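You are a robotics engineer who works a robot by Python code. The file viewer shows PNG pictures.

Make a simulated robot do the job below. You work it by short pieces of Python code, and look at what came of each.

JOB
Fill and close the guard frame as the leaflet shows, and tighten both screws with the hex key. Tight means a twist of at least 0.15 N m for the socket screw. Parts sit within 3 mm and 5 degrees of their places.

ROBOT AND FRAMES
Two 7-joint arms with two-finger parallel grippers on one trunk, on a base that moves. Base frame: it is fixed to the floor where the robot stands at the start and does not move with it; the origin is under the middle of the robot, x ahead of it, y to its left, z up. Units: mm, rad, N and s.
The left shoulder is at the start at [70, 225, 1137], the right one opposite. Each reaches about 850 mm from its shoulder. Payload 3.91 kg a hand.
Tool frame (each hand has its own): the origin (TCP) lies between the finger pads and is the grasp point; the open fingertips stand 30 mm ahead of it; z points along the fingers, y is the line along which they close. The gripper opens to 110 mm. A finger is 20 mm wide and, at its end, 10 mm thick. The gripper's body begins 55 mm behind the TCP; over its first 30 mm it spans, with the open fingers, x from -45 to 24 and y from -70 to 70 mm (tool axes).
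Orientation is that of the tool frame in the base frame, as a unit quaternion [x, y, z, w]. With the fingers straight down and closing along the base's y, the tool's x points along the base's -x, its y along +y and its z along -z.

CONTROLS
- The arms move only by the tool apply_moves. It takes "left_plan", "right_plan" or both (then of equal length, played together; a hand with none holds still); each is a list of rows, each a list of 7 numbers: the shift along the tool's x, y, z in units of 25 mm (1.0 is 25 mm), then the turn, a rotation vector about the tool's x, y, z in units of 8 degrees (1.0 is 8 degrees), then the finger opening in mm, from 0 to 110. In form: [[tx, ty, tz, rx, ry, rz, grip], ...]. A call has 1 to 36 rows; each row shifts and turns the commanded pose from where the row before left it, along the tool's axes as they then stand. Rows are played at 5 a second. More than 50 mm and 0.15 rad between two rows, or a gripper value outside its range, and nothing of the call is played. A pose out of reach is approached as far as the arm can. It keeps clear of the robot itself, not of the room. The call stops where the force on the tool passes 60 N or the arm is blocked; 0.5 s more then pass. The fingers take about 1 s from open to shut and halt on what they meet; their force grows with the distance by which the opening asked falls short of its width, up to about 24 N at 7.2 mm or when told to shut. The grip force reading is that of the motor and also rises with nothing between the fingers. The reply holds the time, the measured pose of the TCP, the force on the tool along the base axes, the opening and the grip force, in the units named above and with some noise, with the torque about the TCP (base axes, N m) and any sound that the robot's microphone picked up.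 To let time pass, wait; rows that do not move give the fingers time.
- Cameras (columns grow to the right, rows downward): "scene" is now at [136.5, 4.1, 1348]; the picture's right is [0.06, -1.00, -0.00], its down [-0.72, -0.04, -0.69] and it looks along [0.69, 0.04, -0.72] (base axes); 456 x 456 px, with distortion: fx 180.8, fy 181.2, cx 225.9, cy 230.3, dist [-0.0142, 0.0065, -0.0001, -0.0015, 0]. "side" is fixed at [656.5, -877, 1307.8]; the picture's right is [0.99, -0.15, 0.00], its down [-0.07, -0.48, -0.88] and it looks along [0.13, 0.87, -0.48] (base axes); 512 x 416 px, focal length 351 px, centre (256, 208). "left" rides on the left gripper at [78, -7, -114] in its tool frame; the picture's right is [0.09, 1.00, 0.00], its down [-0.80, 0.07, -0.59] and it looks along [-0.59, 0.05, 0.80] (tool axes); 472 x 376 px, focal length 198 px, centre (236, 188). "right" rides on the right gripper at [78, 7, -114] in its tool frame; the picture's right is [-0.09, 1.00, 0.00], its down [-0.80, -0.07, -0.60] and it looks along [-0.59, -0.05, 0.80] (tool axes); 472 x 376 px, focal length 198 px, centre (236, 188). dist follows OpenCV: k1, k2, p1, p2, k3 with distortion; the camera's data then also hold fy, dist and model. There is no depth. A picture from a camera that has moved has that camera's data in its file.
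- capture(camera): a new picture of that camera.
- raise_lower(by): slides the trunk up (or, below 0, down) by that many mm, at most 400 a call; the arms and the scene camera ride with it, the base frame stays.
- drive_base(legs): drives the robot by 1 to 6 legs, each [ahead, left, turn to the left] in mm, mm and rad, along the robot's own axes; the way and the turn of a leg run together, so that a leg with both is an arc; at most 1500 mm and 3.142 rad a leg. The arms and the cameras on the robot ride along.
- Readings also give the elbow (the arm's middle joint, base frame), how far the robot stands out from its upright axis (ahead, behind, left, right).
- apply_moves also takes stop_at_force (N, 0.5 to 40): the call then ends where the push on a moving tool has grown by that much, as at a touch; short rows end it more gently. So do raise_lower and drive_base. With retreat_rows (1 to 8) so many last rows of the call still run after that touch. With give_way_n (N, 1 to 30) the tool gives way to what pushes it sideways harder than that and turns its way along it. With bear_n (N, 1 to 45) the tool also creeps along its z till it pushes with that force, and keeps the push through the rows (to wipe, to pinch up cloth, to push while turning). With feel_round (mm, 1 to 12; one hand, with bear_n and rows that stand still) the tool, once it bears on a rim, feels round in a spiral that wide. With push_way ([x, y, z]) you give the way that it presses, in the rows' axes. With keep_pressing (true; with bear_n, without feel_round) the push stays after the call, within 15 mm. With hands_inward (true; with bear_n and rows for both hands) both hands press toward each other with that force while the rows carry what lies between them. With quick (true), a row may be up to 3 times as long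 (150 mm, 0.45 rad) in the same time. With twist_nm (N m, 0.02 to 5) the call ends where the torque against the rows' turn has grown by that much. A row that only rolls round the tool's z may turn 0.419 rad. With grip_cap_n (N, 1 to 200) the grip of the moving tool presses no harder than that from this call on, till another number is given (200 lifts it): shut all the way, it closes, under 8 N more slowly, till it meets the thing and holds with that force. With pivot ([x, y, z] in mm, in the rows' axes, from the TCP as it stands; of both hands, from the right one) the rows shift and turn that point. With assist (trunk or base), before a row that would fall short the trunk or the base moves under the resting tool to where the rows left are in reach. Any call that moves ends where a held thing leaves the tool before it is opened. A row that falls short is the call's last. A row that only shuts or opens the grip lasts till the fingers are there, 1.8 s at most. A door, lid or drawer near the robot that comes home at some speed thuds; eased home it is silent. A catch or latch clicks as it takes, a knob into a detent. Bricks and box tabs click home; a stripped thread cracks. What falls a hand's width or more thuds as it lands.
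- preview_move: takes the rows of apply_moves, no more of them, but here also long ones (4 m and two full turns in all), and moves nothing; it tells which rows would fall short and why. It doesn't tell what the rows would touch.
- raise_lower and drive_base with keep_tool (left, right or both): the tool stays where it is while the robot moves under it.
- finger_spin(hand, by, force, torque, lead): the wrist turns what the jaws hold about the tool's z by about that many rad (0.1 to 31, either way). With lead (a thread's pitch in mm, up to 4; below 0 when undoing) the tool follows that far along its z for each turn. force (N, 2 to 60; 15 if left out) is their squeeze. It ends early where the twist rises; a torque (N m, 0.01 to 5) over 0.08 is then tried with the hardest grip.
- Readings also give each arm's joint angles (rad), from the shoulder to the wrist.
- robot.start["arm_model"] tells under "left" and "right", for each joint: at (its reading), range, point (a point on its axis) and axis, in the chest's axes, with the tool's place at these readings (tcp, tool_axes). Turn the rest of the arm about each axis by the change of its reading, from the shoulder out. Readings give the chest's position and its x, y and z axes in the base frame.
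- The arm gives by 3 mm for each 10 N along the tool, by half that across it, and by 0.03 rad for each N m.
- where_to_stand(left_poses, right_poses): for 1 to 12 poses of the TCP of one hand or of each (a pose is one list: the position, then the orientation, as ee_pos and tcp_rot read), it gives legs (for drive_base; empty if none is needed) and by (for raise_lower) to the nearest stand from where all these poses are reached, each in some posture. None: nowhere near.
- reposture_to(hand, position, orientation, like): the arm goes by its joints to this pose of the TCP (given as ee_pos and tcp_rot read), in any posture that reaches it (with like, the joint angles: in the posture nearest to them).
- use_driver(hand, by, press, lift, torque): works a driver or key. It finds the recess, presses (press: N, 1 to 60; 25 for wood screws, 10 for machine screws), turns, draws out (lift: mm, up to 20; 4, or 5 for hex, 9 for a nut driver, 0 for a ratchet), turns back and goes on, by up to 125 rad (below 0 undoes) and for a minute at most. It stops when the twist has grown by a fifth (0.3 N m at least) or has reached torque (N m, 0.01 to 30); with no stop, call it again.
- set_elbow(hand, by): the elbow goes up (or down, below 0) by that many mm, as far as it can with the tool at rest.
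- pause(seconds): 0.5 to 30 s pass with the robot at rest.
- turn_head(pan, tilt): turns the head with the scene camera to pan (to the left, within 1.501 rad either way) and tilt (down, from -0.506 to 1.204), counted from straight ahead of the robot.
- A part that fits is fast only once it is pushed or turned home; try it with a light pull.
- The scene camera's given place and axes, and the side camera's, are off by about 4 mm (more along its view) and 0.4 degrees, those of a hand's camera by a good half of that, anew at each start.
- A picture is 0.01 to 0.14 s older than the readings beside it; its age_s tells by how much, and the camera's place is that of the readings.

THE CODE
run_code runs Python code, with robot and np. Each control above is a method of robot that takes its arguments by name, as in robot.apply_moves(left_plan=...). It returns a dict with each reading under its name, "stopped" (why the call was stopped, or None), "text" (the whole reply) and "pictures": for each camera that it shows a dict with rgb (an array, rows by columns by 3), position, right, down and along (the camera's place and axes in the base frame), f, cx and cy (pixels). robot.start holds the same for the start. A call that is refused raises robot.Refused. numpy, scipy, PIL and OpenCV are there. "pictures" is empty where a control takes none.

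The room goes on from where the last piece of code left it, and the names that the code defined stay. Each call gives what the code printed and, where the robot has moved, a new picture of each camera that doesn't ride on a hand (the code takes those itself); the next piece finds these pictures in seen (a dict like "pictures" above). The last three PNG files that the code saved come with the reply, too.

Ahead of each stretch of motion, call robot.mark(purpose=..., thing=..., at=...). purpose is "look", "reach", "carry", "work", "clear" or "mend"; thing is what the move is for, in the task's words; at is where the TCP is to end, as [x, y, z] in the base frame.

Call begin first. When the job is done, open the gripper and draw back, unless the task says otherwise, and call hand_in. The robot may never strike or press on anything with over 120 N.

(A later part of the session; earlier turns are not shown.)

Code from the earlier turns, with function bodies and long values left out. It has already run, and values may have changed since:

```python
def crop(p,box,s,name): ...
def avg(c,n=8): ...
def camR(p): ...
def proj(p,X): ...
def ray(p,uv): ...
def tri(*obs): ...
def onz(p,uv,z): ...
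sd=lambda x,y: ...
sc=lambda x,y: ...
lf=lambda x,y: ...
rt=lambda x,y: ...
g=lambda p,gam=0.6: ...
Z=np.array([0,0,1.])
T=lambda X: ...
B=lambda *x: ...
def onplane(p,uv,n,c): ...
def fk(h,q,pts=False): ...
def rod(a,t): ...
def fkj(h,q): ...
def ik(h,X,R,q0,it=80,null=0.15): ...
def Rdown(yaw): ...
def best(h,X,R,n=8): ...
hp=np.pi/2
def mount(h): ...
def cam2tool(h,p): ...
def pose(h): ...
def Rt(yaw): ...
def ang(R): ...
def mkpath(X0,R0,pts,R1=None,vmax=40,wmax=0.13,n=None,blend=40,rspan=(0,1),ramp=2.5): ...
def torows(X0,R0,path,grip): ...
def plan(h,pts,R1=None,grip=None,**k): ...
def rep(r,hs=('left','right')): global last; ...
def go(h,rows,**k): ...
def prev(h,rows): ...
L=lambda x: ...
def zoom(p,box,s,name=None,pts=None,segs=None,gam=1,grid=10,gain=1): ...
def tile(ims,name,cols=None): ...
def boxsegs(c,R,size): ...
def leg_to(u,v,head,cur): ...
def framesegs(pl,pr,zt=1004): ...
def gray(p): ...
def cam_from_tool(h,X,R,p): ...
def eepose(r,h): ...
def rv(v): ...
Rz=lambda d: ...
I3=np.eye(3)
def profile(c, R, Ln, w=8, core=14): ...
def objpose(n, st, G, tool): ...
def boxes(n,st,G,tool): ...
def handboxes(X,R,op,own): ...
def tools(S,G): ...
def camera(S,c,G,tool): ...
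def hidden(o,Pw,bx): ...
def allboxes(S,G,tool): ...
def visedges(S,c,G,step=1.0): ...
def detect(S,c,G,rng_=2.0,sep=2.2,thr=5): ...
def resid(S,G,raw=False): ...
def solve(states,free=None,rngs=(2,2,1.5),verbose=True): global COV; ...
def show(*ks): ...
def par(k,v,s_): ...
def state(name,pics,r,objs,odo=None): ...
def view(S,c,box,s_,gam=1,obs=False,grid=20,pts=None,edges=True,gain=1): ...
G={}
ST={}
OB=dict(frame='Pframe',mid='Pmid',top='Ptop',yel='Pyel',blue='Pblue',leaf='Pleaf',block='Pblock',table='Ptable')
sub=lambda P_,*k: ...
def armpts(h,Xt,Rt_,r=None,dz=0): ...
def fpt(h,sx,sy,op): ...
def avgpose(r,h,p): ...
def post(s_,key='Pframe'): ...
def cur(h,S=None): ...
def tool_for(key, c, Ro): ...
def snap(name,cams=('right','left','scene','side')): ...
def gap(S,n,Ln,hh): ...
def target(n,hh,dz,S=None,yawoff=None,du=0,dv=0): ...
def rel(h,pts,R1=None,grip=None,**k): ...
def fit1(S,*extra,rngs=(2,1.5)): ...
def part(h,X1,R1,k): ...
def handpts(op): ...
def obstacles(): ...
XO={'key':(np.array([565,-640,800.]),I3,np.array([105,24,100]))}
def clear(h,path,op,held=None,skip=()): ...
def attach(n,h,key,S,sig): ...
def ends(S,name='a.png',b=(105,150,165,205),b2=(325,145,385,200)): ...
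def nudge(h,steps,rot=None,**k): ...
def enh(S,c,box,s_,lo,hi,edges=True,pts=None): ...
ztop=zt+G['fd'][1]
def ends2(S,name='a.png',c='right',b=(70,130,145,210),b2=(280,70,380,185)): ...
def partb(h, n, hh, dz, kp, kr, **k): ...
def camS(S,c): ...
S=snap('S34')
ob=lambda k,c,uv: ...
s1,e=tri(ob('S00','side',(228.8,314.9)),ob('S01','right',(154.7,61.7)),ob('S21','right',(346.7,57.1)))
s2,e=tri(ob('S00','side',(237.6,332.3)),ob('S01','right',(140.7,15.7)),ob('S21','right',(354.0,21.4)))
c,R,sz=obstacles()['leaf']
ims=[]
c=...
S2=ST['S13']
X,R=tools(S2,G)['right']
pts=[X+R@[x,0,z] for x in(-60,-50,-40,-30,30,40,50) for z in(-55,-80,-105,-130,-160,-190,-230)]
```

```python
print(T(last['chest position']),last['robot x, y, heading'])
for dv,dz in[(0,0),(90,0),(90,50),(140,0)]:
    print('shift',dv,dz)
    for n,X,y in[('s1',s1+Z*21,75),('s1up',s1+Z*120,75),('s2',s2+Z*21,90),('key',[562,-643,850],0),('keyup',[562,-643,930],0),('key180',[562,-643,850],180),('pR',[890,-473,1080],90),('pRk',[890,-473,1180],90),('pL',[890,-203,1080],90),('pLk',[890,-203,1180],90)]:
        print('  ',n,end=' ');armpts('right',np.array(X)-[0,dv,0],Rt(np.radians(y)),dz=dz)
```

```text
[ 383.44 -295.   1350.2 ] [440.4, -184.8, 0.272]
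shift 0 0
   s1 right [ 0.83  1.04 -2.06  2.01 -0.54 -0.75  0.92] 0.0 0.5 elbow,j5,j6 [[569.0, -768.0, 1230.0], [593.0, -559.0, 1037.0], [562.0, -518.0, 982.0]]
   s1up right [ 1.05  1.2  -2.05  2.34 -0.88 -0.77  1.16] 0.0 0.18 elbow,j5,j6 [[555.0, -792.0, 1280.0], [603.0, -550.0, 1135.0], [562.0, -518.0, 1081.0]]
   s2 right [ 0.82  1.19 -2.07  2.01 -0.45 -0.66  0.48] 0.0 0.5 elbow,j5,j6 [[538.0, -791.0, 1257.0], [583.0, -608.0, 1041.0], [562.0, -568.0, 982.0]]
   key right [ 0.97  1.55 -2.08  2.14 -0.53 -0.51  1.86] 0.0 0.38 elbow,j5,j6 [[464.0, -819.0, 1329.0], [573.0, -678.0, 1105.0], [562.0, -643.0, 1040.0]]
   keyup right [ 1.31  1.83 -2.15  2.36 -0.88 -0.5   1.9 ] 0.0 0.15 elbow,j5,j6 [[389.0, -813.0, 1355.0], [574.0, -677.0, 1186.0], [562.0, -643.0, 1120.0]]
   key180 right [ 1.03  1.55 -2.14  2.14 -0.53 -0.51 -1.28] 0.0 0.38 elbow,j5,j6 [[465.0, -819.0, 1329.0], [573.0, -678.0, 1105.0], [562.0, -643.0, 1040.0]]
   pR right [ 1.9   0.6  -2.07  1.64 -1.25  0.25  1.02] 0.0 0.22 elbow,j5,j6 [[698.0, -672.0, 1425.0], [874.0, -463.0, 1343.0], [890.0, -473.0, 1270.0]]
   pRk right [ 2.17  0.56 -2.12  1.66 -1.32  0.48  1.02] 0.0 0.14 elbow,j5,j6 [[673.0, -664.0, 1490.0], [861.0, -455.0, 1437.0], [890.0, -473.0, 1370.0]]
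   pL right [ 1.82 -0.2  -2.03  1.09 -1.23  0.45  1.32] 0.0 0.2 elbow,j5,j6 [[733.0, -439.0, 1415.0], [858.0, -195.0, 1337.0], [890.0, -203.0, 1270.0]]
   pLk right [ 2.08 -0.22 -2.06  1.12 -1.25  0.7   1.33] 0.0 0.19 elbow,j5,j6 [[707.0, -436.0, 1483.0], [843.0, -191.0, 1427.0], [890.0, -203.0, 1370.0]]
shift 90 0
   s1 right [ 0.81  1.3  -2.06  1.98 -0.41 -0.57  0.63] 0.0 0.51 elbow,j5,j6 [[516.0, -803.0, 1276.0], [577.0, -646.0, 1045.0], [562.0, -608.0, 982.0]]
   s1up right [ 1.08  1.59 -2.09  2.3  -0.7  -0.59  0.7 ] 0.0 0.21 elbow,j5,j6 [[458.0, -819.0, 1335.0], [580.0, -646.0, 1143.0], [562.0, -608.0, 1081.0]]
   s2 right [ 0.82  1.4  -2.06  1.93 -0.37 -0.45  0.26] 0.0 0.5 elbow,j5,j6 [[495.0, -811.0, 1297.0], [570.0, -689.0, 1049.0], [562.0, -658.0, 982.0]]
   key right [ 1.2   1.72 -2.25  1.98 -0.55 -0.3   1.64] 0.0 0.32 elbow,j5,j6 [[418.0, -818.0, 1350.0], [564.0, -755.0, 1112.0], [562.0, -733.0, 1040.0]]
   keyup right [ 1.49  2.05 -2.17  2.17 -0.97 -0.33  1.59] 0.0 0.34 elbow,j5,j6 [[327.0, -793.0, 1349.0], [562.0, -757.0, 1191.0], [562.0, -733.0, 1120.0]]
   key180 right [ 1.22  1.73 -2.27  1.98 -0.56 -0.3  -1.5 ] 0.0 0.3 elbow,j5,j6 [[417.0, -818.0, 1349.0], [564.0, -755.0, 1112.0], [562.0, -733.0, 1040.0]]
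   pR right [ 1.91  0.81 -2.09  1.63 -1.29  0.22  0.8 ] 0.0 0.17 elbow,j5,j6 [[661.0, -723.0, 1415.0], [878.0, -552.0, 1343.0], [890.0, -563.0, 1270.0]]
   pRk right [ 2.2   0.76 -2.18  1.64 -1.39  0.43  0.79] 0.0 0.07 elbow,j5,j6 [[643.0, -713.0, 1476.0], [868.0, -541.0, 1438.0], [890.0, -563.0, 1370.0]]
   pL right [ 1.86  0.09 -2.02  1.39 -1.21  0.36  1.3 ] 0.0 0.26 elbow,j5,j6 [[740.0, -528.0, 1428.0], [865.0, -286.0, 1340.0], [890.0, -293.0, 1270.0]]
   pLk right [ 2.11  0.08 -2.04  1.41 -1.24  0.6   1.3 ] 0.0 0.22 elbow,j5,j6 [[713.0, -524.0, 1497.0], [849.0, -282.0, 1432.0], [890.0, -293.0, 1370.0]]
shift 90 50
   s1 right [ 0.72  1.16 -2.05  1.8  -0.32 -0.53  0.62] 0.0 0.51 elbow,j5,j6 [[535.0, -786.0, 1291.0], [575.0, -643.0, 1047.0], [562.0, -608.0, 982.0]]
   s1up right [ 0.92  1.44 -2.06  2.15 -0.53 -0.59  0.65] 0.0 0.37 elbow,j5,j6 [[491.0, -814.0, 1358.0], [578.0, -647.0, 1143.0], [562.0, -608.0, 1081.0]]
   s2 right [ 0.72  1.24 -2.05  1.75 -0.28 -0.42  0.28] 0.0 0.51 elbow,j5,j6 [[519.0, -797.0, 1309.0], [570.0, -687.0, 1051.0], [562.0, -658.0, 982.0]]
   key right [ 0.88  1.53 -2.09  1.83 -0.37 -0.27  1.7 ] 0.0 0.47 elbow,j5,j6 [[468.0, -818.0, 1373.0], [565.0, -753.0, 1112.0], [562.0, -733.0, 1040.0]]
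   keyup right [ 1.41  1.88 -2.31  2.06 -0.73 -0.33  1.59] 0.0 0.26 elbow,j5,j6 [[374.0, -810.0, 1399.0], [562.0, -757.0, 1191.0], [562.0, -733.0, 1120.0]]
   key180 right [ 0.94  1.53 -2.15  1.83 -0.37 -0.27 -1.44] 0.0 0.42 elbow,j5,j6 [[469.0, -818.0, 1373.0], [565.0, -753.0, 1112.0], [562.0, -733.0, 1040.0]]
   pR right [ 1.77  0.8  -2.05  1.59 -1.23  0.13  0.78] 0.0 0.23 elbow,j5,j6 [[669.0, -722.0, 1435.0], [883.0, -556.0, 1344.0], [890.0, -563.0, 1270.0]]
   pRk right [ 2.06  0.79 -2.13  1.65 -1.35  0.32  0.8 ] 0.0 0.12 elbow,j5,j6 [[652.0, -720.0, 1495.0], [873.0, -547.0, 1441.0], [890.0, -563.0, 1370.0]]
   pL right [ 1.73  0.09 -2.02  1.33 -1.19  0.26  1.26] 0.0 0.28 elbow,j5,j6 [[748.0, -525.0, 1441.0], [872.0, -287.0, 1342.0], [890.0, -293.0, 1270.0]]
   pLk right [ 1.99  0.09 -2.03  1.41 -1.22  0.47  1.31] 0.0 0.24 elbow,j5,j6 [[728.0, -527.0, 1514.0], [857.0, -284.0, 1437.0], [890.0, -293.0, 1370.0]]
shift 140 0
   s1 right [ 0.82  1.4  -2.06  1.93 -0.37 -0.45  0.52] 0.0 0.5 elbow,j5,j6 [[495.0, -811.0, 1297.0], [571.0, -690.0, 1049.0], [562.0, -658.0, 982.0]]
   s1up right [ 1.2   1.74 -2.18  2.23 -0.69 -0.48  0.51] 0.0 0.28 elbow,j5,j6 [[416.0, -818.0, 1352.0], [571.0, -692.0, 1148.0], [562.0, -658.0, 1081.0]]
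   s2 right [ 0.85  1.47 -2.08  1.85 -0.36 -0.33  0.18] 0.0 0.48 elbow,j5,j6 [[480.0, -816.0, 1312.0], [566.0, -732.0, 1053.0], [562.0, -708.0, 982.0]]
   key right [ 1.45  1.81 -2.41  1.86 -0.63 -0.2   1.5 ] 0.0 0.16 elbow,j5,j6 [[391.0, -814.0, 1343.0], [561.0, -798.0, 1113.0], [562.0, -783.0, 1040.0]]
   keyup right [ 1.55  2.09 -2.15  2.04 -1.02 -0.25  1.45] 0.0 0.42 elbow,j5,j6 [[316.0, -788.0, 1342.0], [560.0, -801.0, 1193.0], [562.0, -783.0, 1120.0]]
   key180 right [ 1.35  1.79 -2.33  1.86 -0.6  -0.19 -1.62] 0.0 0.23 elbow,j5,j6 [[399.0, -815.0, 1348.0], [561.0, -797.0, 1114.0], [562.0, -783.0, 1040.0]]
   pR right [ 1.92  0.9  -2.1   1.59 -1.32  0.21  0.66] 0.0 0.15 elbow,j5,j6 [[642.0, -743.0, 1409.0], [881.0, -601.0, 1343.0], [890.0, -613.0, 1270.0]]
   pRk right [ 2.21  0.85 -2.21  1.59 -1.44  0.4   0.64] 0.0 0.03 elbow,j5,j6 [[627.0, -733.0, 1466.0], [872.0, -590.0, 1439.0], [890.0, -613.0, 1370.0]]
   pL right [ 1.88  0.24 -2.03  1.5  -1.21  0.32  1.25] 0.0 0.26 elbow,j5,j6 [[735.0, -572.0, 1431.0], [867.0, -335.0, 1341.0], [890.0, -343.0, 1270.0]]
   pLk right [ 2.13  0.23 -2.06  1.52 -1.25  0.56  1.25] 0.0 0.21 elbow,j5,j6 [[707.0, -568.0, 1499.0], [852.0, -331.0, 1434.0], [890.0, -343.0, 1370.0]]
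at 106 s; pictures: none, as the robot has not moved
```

```python
X0,R0=cur('left');robot.mark(purpose='clear',thing='top bar',at=L(B(850,30,1115)))
r=go('left',[[0,0,0,0,0,0,56]]);assert r['left_opening']>50
par('PtopF',[889.9,-338.8,ztop+15,0,0,90.05],[1,1.5,.4,.2,.1,.3]);OB['top']='PtopF'
S=snap('S35');fit1(S,'PtopF');show('PtopF');g_=gap(S,'top',270,30);ends2(S,b=(70,125,145,205),b2=(290,110,390,200))
if abs(g_[0][1]+g_[1][1])/2<.8 and max(abs(g_[0][0]),abs(g_[1][0]))<.9:
    r=robot.raise_lower(by=72,keep_tool='right');rep(r);print(r['trunk travel left (down, up)'])
    S=snap('S36');solve([ST['S35'],S],[k+c for k in('S35','S36') for c in('left','right','scene')]+['PtopF'],(2.5,2,1.5));gap(S,'top',270,30)
```

```text
t 107.1 stopped: None
["left joints allow a turn about the tool's z of: [4.712, -1.745]"]
left T [ 889.44 -337.65 1037.37] ang [-89.86  -0.14   0.23] read-cam [0.19 0.18 0.93] F [-0.05 -0.19 -0.8 ] M [ 0.03 -0.06 -0.01] open 56.0 0.0
   q [ 1.74 -0.05 -2.    1.23 -1.21  0.3   1.3 ] elbow [ 741.64  -98.94 1392.  ]
S35 {'right': (501, 0.41), 'left': (280, 0.44), 'scene': (207, 0.19), 'side': (681, 0.27)}
PtopF [ 889.94 -339.04 1021.69   -0.05    0.01   89.96] +- [0.3  0.32 0.27 0.19 0.09 0.11]
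ends rel. frame top centre: L [  0.37 134.54  -0.07] R [   0.12 -135.46   -0.04] lean [-0.05  0.01]
t 108.9 stopped: None
left T [ 890.74 -337.   1109.53] ang [-89.93  -0.     0.2 ] read-cam [-0.74 -2.12  1.17] F [-0.68 -0.23 -0.4 ] M [ 0.01  0.01 -0.04] open 56.0 0.1
   q [ 1.75 -0.05 -2.02  1.23 -1.2   0.32  1.31] elbow [ 738.45 -105.64 1464.2 ]
right T [ 767.05 -480.68 1081.43] ang [90.05  0.29 -0.08] read-cam [-1.19 -0.36  0.77] F [-0.37 -0.21 -0.9 ] M [0.01 0.02 0.01] open 29.7 0.0
   q [ 1.86  0.79 -2.18  2.11 -1.12 -0.04  1.26] elbow [ 665.55 -716.4  1472.6 ]
[-919.0, 21.0]
S35 {'right': (503, 0.39), 'left': (283, 0.43), 'scene': (207, 0.18), 'side': (679, 0.27)}
S36 {'right': (499, 0.42), 'left': (384, 0.34), 'scene': (189, 0.16), 'side': (672, 0.26)}
ends rel. frame top centre: L [  0.19 134.58  -0.08] R [   0.2  -135.42   -0.19] lean [-0.14 -0.02]
at 109 s; pictures: scene, side, a.png
```

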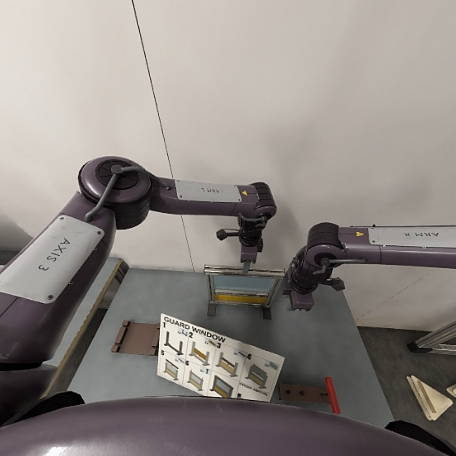

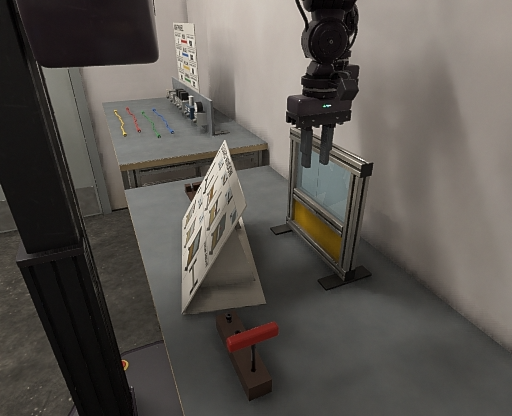

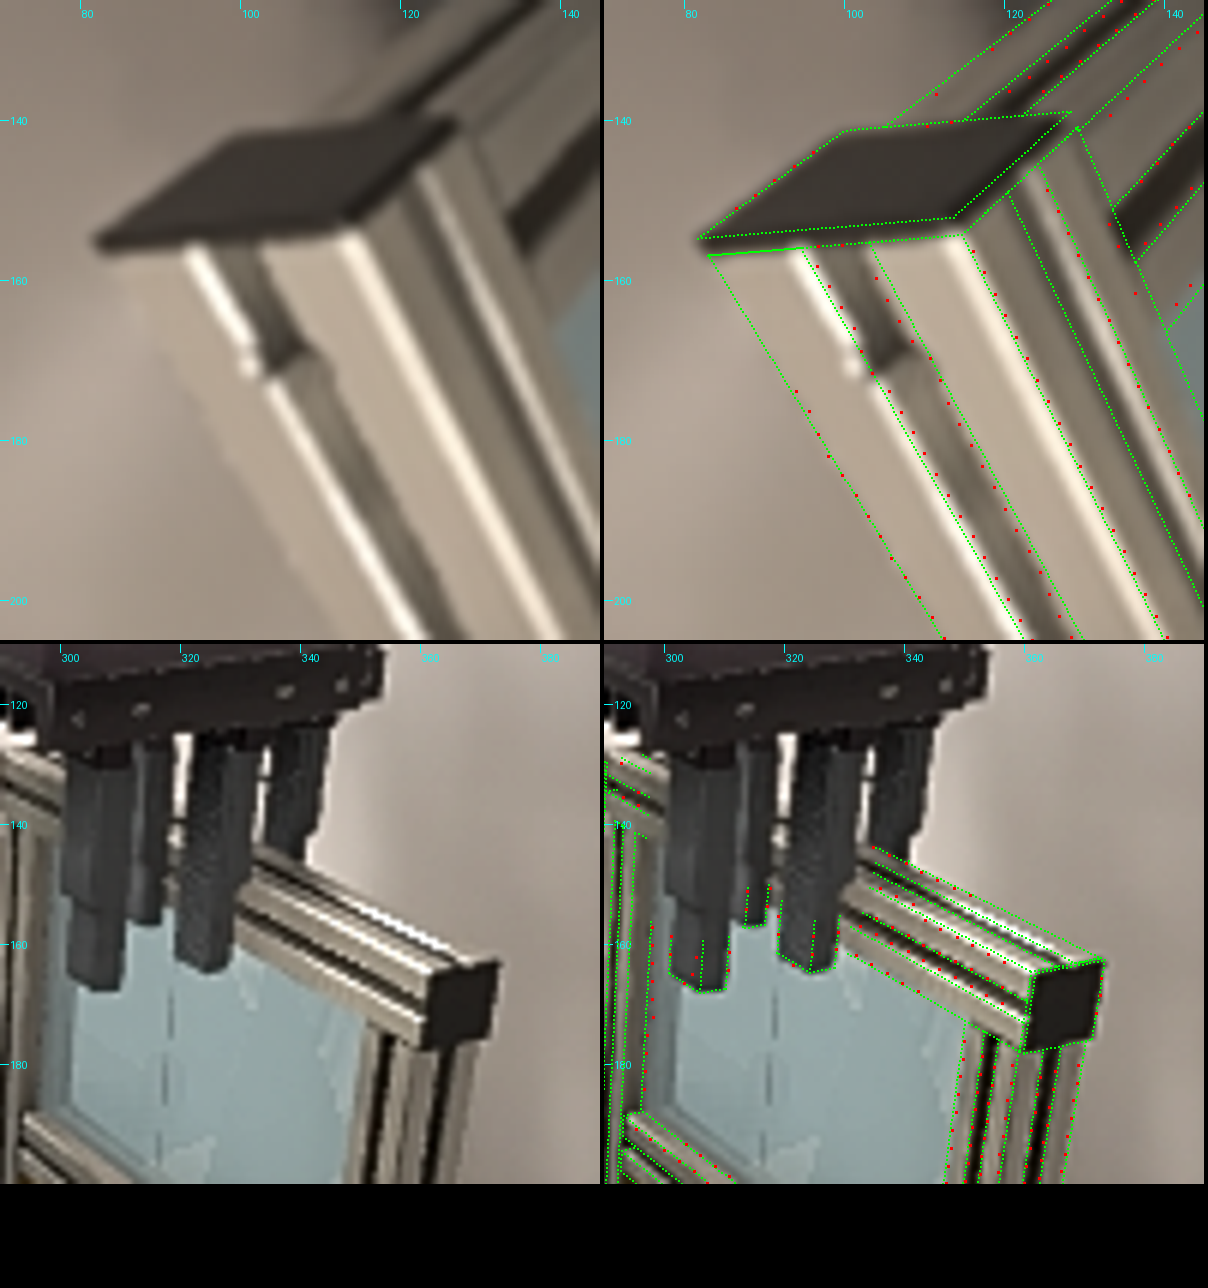

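```python
XO['yel']=(np.array([890,-338,880.]),I3,np.array([30,305,314]))
XR,RR=cur('right');XL,RL=cur('left');RS=Rt(np.radians(88))
paR=mkpath(XR,RR,[B(690,-585,1020),B(s2+[0,-3,140]),B(s2+Z*48)],RS,blend=70,vmax=38);n=len(paR)
paL=mkpath(XL,RL,[B(850,30,1115)],Rt(np.radians(-8)),n=n)
print(n);clear('right',paR,30);clear('left',paL,56)
rr=torows(XR,RR,paR,30);ll=torows(XL,RL,paL,56)
t=robot.preview_move(left_plan=ll,right_plan=rr)['text'];print(t)
```

```text
13
hand {'postR': (92, 0), 'leaf': (57, 12), 'key': (40, 12), 'yel': (85, 0)} arm {'leaf': 114} q [ 0.63  1.11 -1.92  1.85 -0.39 -0.63  0.44] 0.29
hand {'postL': (74, 3), 'wall': (91, 0), 'yel': (44, 2)} arm {} q [ 1.78  1.03 -1.98  1.72 -1.32  0.07  2.1 ] 0.14
every row is in reach
at 109 s; pictures: scene, side
```

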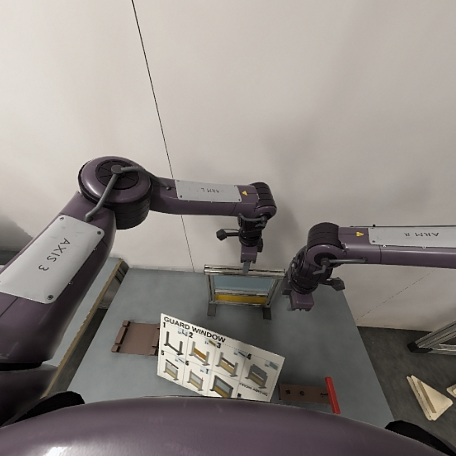

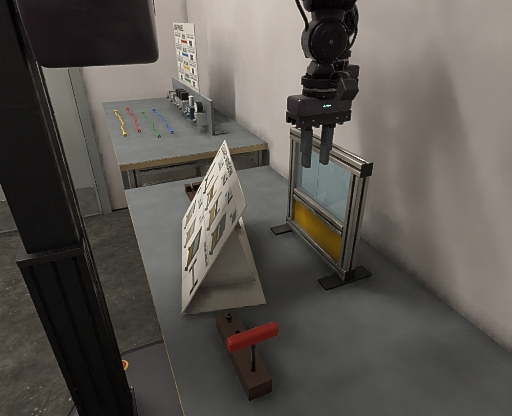

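```python
robot.mark(purpose='reach',thing='socket screw',at=L(B(s2+Z*22)))
r=robot.apply_moves(left_plan=ll,right_plan=rr);rep(r)
S=snap('S37');fit1(S,rngs=(3,2,1.5));show('S37right','S37left');print(T(cur('right')[0]),ang(cur('right')[1]))
def ring(c,r_,n=24,R=I3): return [np.array(c)+R@[r_*np.cos(a),r_*np.sin(a),0] for a in np.linspace(0,2*np.pi,n,endpoint=False)]
pts=ring(s2,6.5)+ring(s1,6.5)+ring(s2-Z*8,6.5)+ring(s2-Z*19,4,12)
tile([view(S,'right',(0,0,472,240),2.5,gam=.7),view(S,'left',(0,0,472,240),2.5)],'a.png',1)
tile([view(S,'right',(200,110,275,200),8,gam=.6,edges=False),view(S,'right',(200,110,275,200),8,gam=.6,pts=pts)],'b.png')
```

```text
t 112.8 stopped: None
["left joints allow a turn about the tool's z of: [5.236, -0.873]", "right joints allow a turn about the tool's z of: [2.793, -3.665]"]
left T [ 850.62   32.63 1114.7 ] ang [-8.14 -0.15  0.04] read-cam [-0.91 -0.27  1.3 ] F [-0.44 -0.09  0.5 ] M [ 0.01 -0.05  0.03] open 56.0 0.0
   q [ 1.81  1.03 -2.02  1.74 -1.31  0.08  2.11] elbow [ 612.86  181.29 1455.7 ]
right T [ 562.98 -565.05  820.  ] ang [88.02  0.27 -0.11] read-cam [-0.07  0.71  0.8 ] F [0.05 0.19 0.1 ] M [ 0.01 -0.    0.01] open 29.7 0.0
   q [ 0.83  1.05 -2.17  1.85 -0.34 -0.62  0.54] elbow [ 561.45 -771.95 1303.1 ]
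S37 {'right': (138, 0.34), 'left': (273, 0.51), 'scene': (180, 0.18), 'side': (557, 0.26)}
S37right [-0.12 -0.06 -0.85 -0.11  0.19 -0.03] +- [0.33 0.42 0.29 0.11 0.07 0.07]
S37left [ 0.22 -0.47  0.93  0.01  0.01 -0.03] +- [0.39 0.39 0.38 0.05 0.08 0.09]
[ 562.82 -564.76  819.55] [87.98  0.07 -0.14]
at 113 s; pictures: scene, side, a.png, b.png
```

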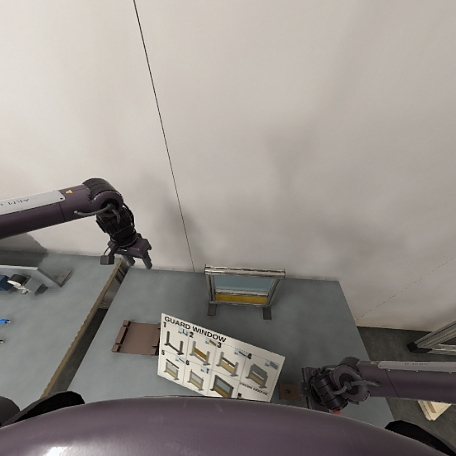

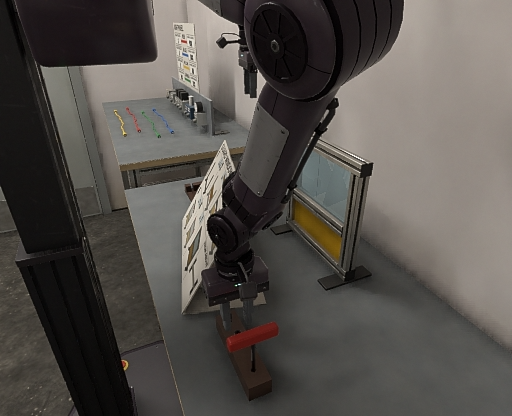

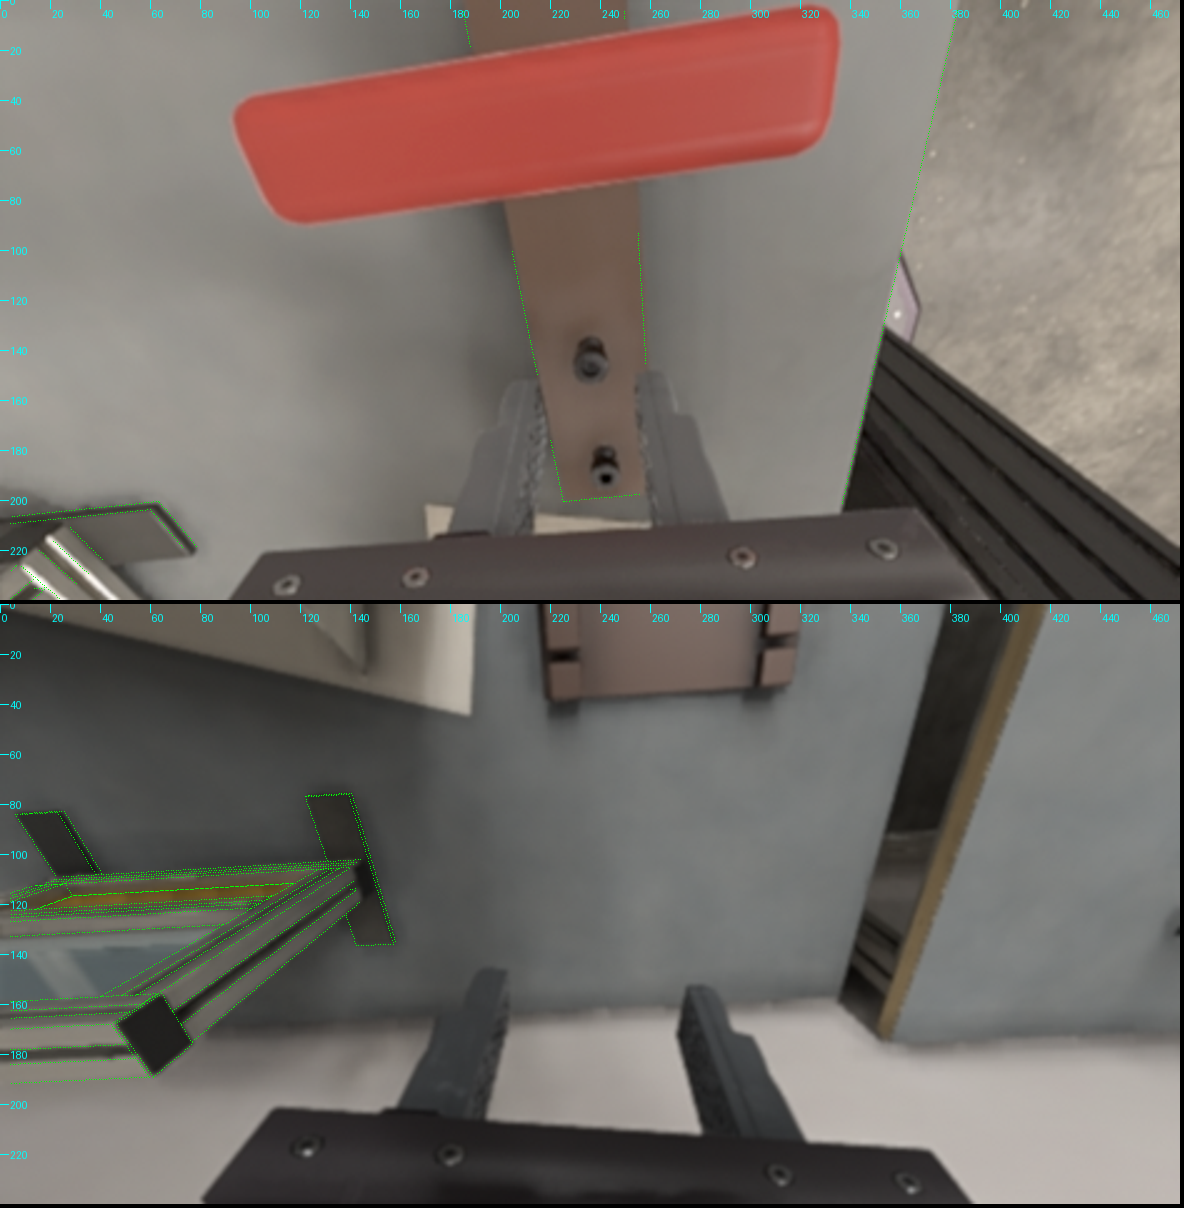

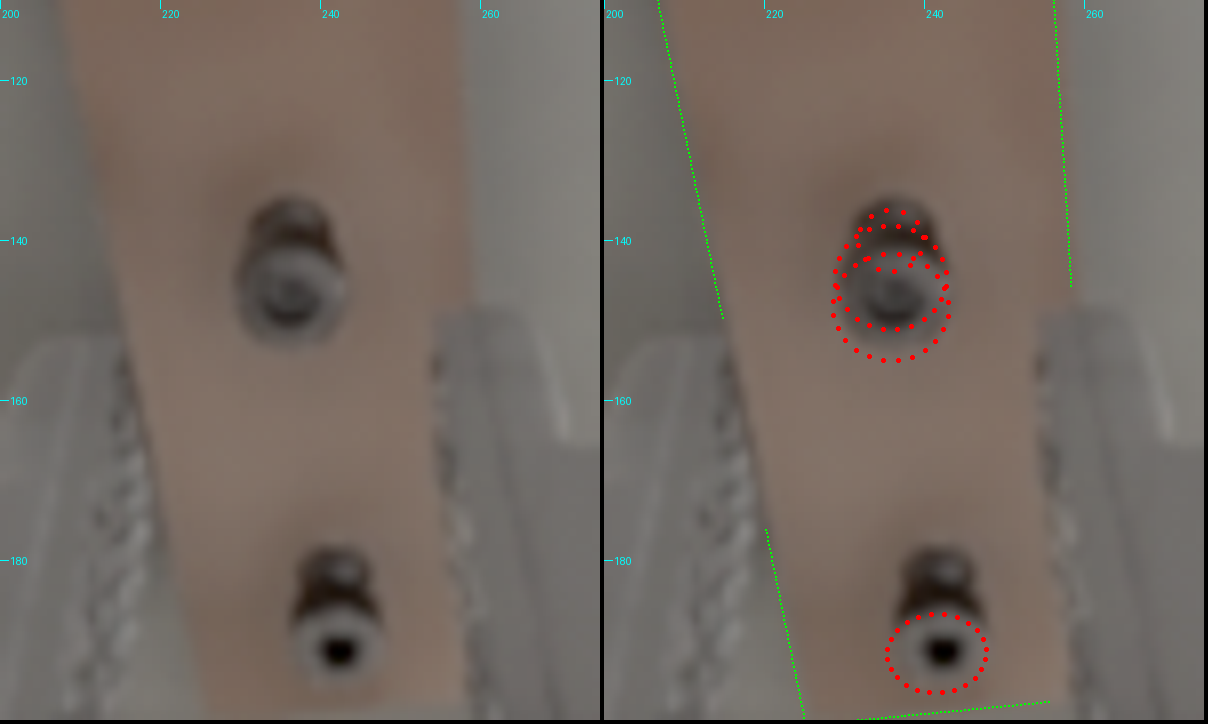

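```python
q2=onz(camS(S,'right'),(236.2,147.1),771);print(q2,onz(camS(S,'right'),(242.3,191.2),771))
go('right',rel('right',[B(q2+Z*36),B(q2+Z*23)],RS,30,n=4,blend=8))
S=snap('S38');fit1(S);show('S38right');print(T(cur('right')[0]),ang(cur('right')[1]))
def scrview(S,zh,name='b.png',extra=[],sidebox=None):
    X,R=tools(S,G)['right'];pts=ring(X+R@[0,0,zh],6.5,R=R)+[X+R@[0,0,zh]]+list(extra)
    x,y=proj(camS(S,'side'),X+R@[0,0,40])[0].round().astype(int)
    tile([view(S,'right',(205,115,270,190),9,gam=.6,edges=False),view(S,'right',(205,115,270,190),9,gam=.6,pts=pts),view(S,'side',(x-24,y-24,x+24,y+24),12,gam=.6,edges=False),view(S,'side',(x-24,y-24,x+24,y+24),12,gam=.6,pts=pts)],name,2)
scrview(S,T(cur('right')[0])[2]-771)
```

```text
[ 561.5  -569.12  771.  ] [ 561.3  -518.88  771.  ]
t 114.0 stopped: None
["right joints allow a turn about the tool's z of: [2.793, -3.665]"]
right T [ 561.35 -568.24  793.32] ang [88.08  0.14 -0.07] read-cam [-0.69 -0.88  0.88] F [ 0.61 -0.79 -0.4 ] M [ 0.    0.   -0.01] open 29.7 0.0
   q [ 0.77  0.99 -2.17  1.75 -0.29 -0.58  0.52] elbow [ 565.07 -761.02 1287.5 ]
S38 {'right': (97, 0.44), 'left': (275, 0.48), 'scene': (183, 0.18), 'side': (552, 0.26)}
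S38right [-0.14  0.96 -0.68 -0.05  0.13  0.18] +- [0.24 0.49 0.29 0.11 0.06 0.08]
[ 560.86 -567.72  793.08] [88.21 -0.01 -0.05]
at 114 s; pictures: scene, side, b.png
```

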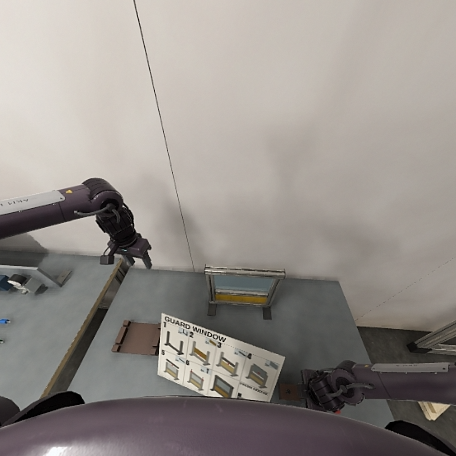

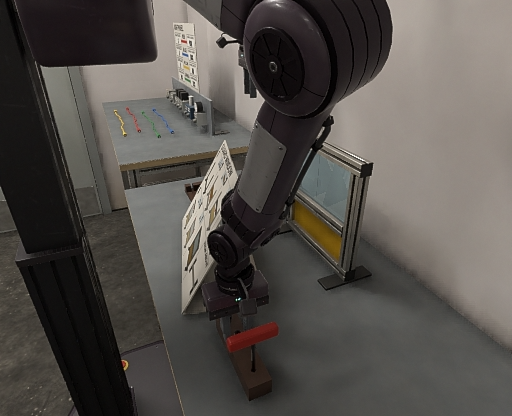

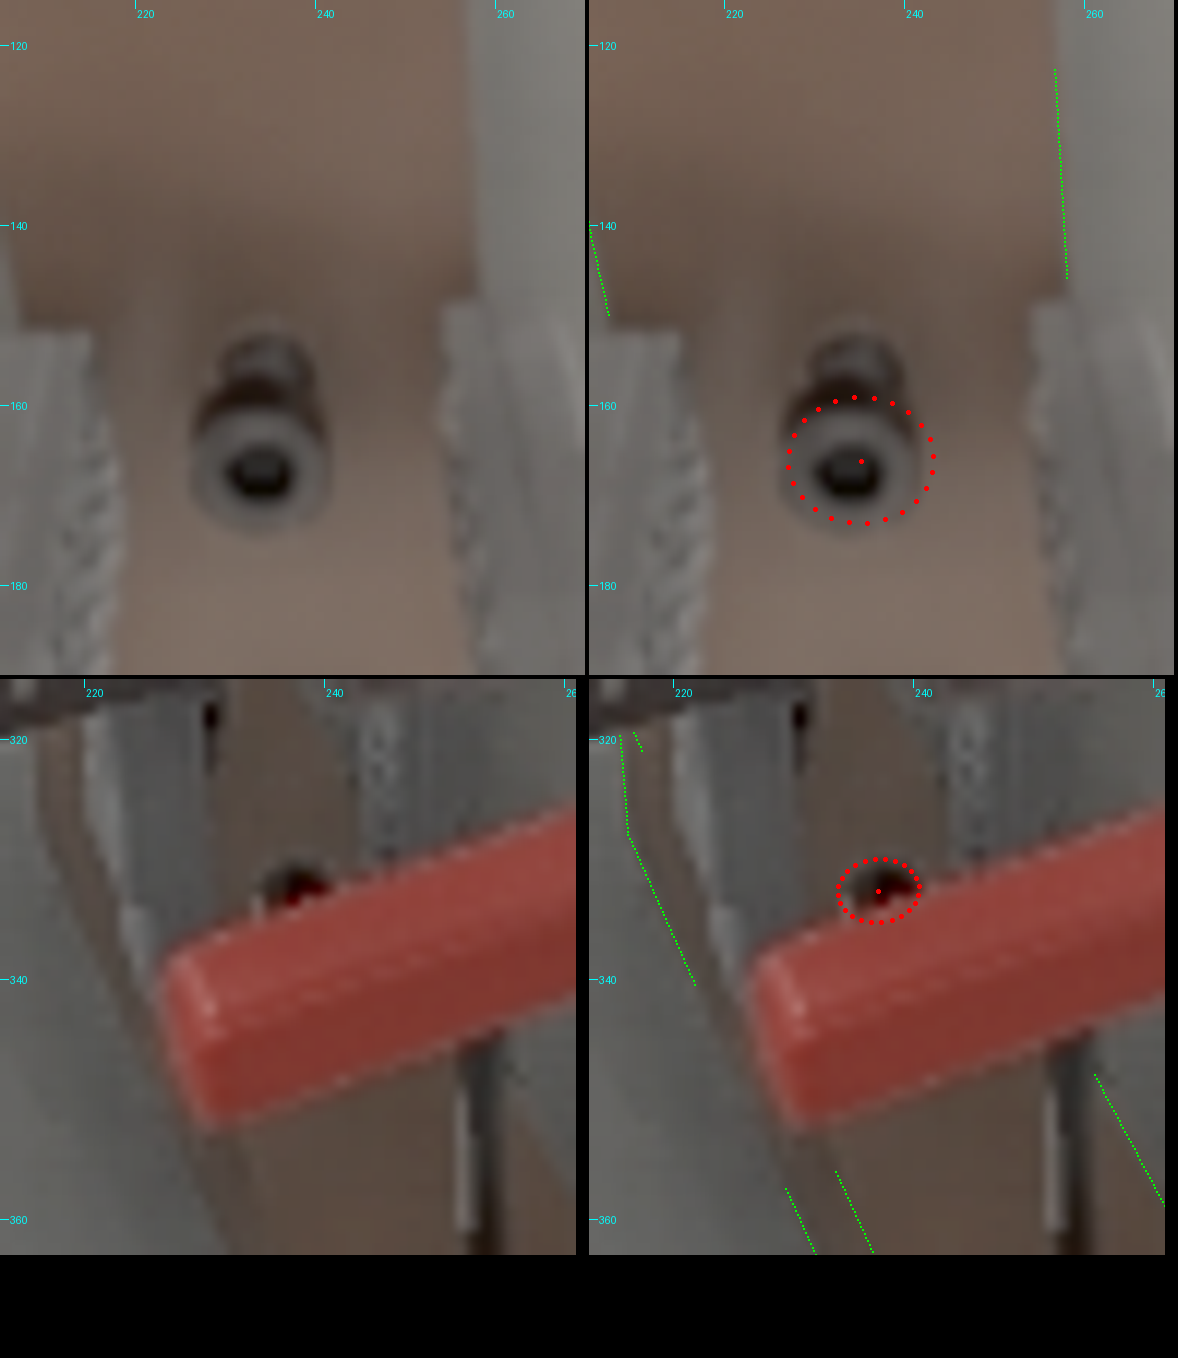

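```python
X0,R0=cur('right')
go('right',torows(X0,R0,[(X0+B(1.1,.7,0),R0)],30)+[[0,0,0,0,0,0,0]])
S=snap('S39');fit1(S);X0,R0=cur('right');print(T(X0),ang(R0));scrview(S,22)
def hole(s_):
    c,R=objpose('top','PtopF',G,None);return c+R@[s_*135,0,15]
held=np.array([[0,0,z] for z in range(20,80,8)])
X1=B(hole(-1)+Z*92)
pa=[(X0+Z*d,R0) for d in(5,14,26,42)];pa+=mkpath(*pa[-1],[X0+Z*110,B(700,-590,1010),X1+B(-35,-20,25),X1],Rt(hp),blend=60,vmax=42,ramp=1.5)
print(len(pa));clear('right',pa,13,held);prev('right',torows(X0,R0,pa,0))
```

```text
t 114.8 stopped: None
["right joints allow a turn about the tool's z of: [2.793, -3.665]"]
right T [ 562.9  -568.54  793.61] ang [88.12 -0.04 -0.06] read-cam [-1.1  -0.58 -0.41] F [-0.89  0.14  0.  ] M [0.01 0.02 0.  ] open 12.3 24.0
   q [ 0.77  0.99 -2.16  1.75 -0.29 -0.57  0.53] elbow [ 567.04 -761.04 1285.3 ]
S39 {'right': (82, 0.2), 'left': (277, 0.49), 'scene': (182, 0.18), 'side': (554, 0.26)}
[ 562.92 -569.24  792.32] [87.99 -0.09 -0.08]
17
hand {'postR': (44, 16), 'leaf': (58, 0), 'wall': (90, 16), 'key': (31, 0), 'yel': (16, 16)} arm {'leaf': 103, 'wall': 116} q [ 1.68  0.64 -1.83  1.58 -1.38  0.09  0.94] 0.0
every row is in reach
at 115 s; pictures: scene, side, b.png
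```

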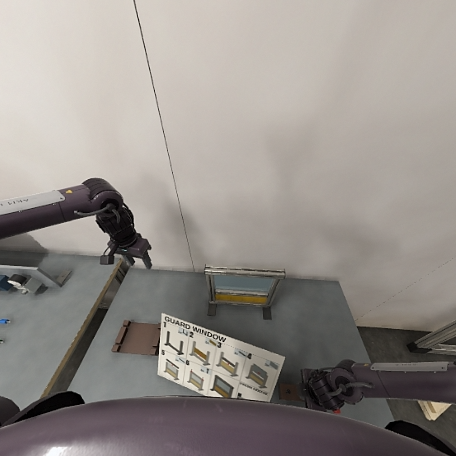

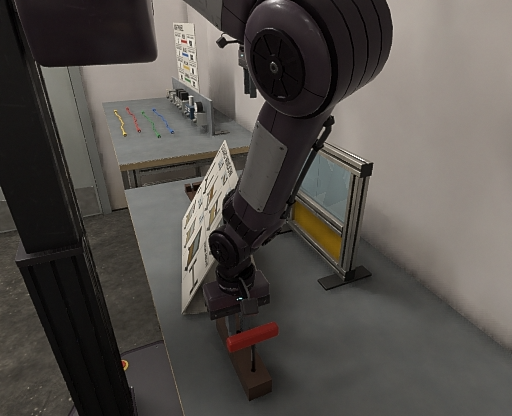

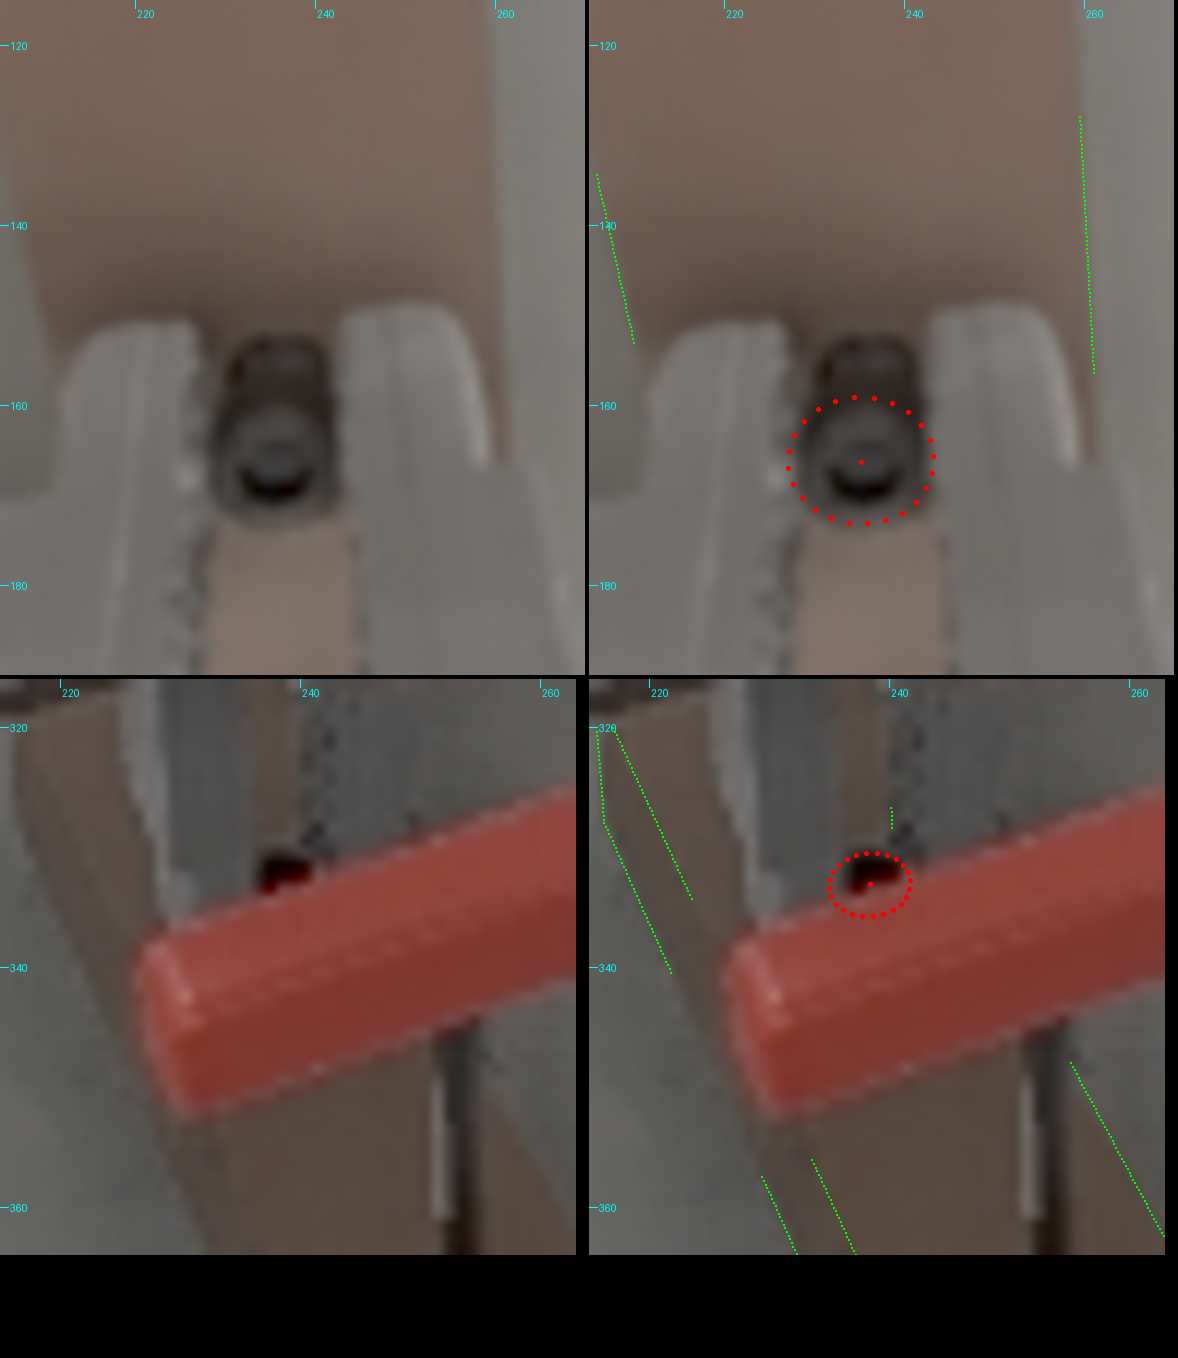

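```python
robot.mark(purpose='carry',thing='socket screw',at=L(B(hole(-1)+Z*40)))
pa=[(X0+Z*d,R0) for d in(4,11,20,31,45)];pa+=mkpath(*pa[-1],[X0+Z*110,B(700,-590,1010),X1+B(-35,-20,25),X1],Rt(hp),blend=60,vmax=40,ramp=2)
go('right',torows(X0,R0,pa,0))
S=snap('S40');fit1(S,rngs=(2.5,2,1.5));show('S40right');X0,R0=cur('right');print(T(X0)-hole(-1),ang(R0))
X,R=tools(S,G)['right']
scrview(S,22,extra=ring(hole(-1),4.5,12)+ring(X+R@[0,0,70],4,12,R))
view(S,'right',(86,0,386,225),4,gam=.7,obs=True).save('a.png')
```

```text
t 119.3 stopped: None
["right joints allow a turn about the tool's z of: [2.094, -4.189]"]
right T [ 889.41 -474.16 1128.13] ang [89.98 -0.1   0.25] read-cam [-1.11 -0.12  1.87] F [0.3  0.33 0.5 ] M [0.   0.01 0.01] open 12.3 23.6
   q [ 1.81  0.63 -2.01  1.65 -1.26  0.17  1.01] elbow [ 698.8 -677.2 1476.2]
S40 {'right': (267, 0.32), 'left': (274, 0.46), 'scene': (188, 0.19), 'side': (713, 0.27)}
S40right [ 0.12  0.31  0.32  0.03 -0.15 -0.15] +- [0.16 0.26 0.32 0.08 0.04 0.06]
[-0.9   0.1  92.83] [89.78  0.04  0.33]
at 119 s; pictures: scene, side, b.png, a.png
```

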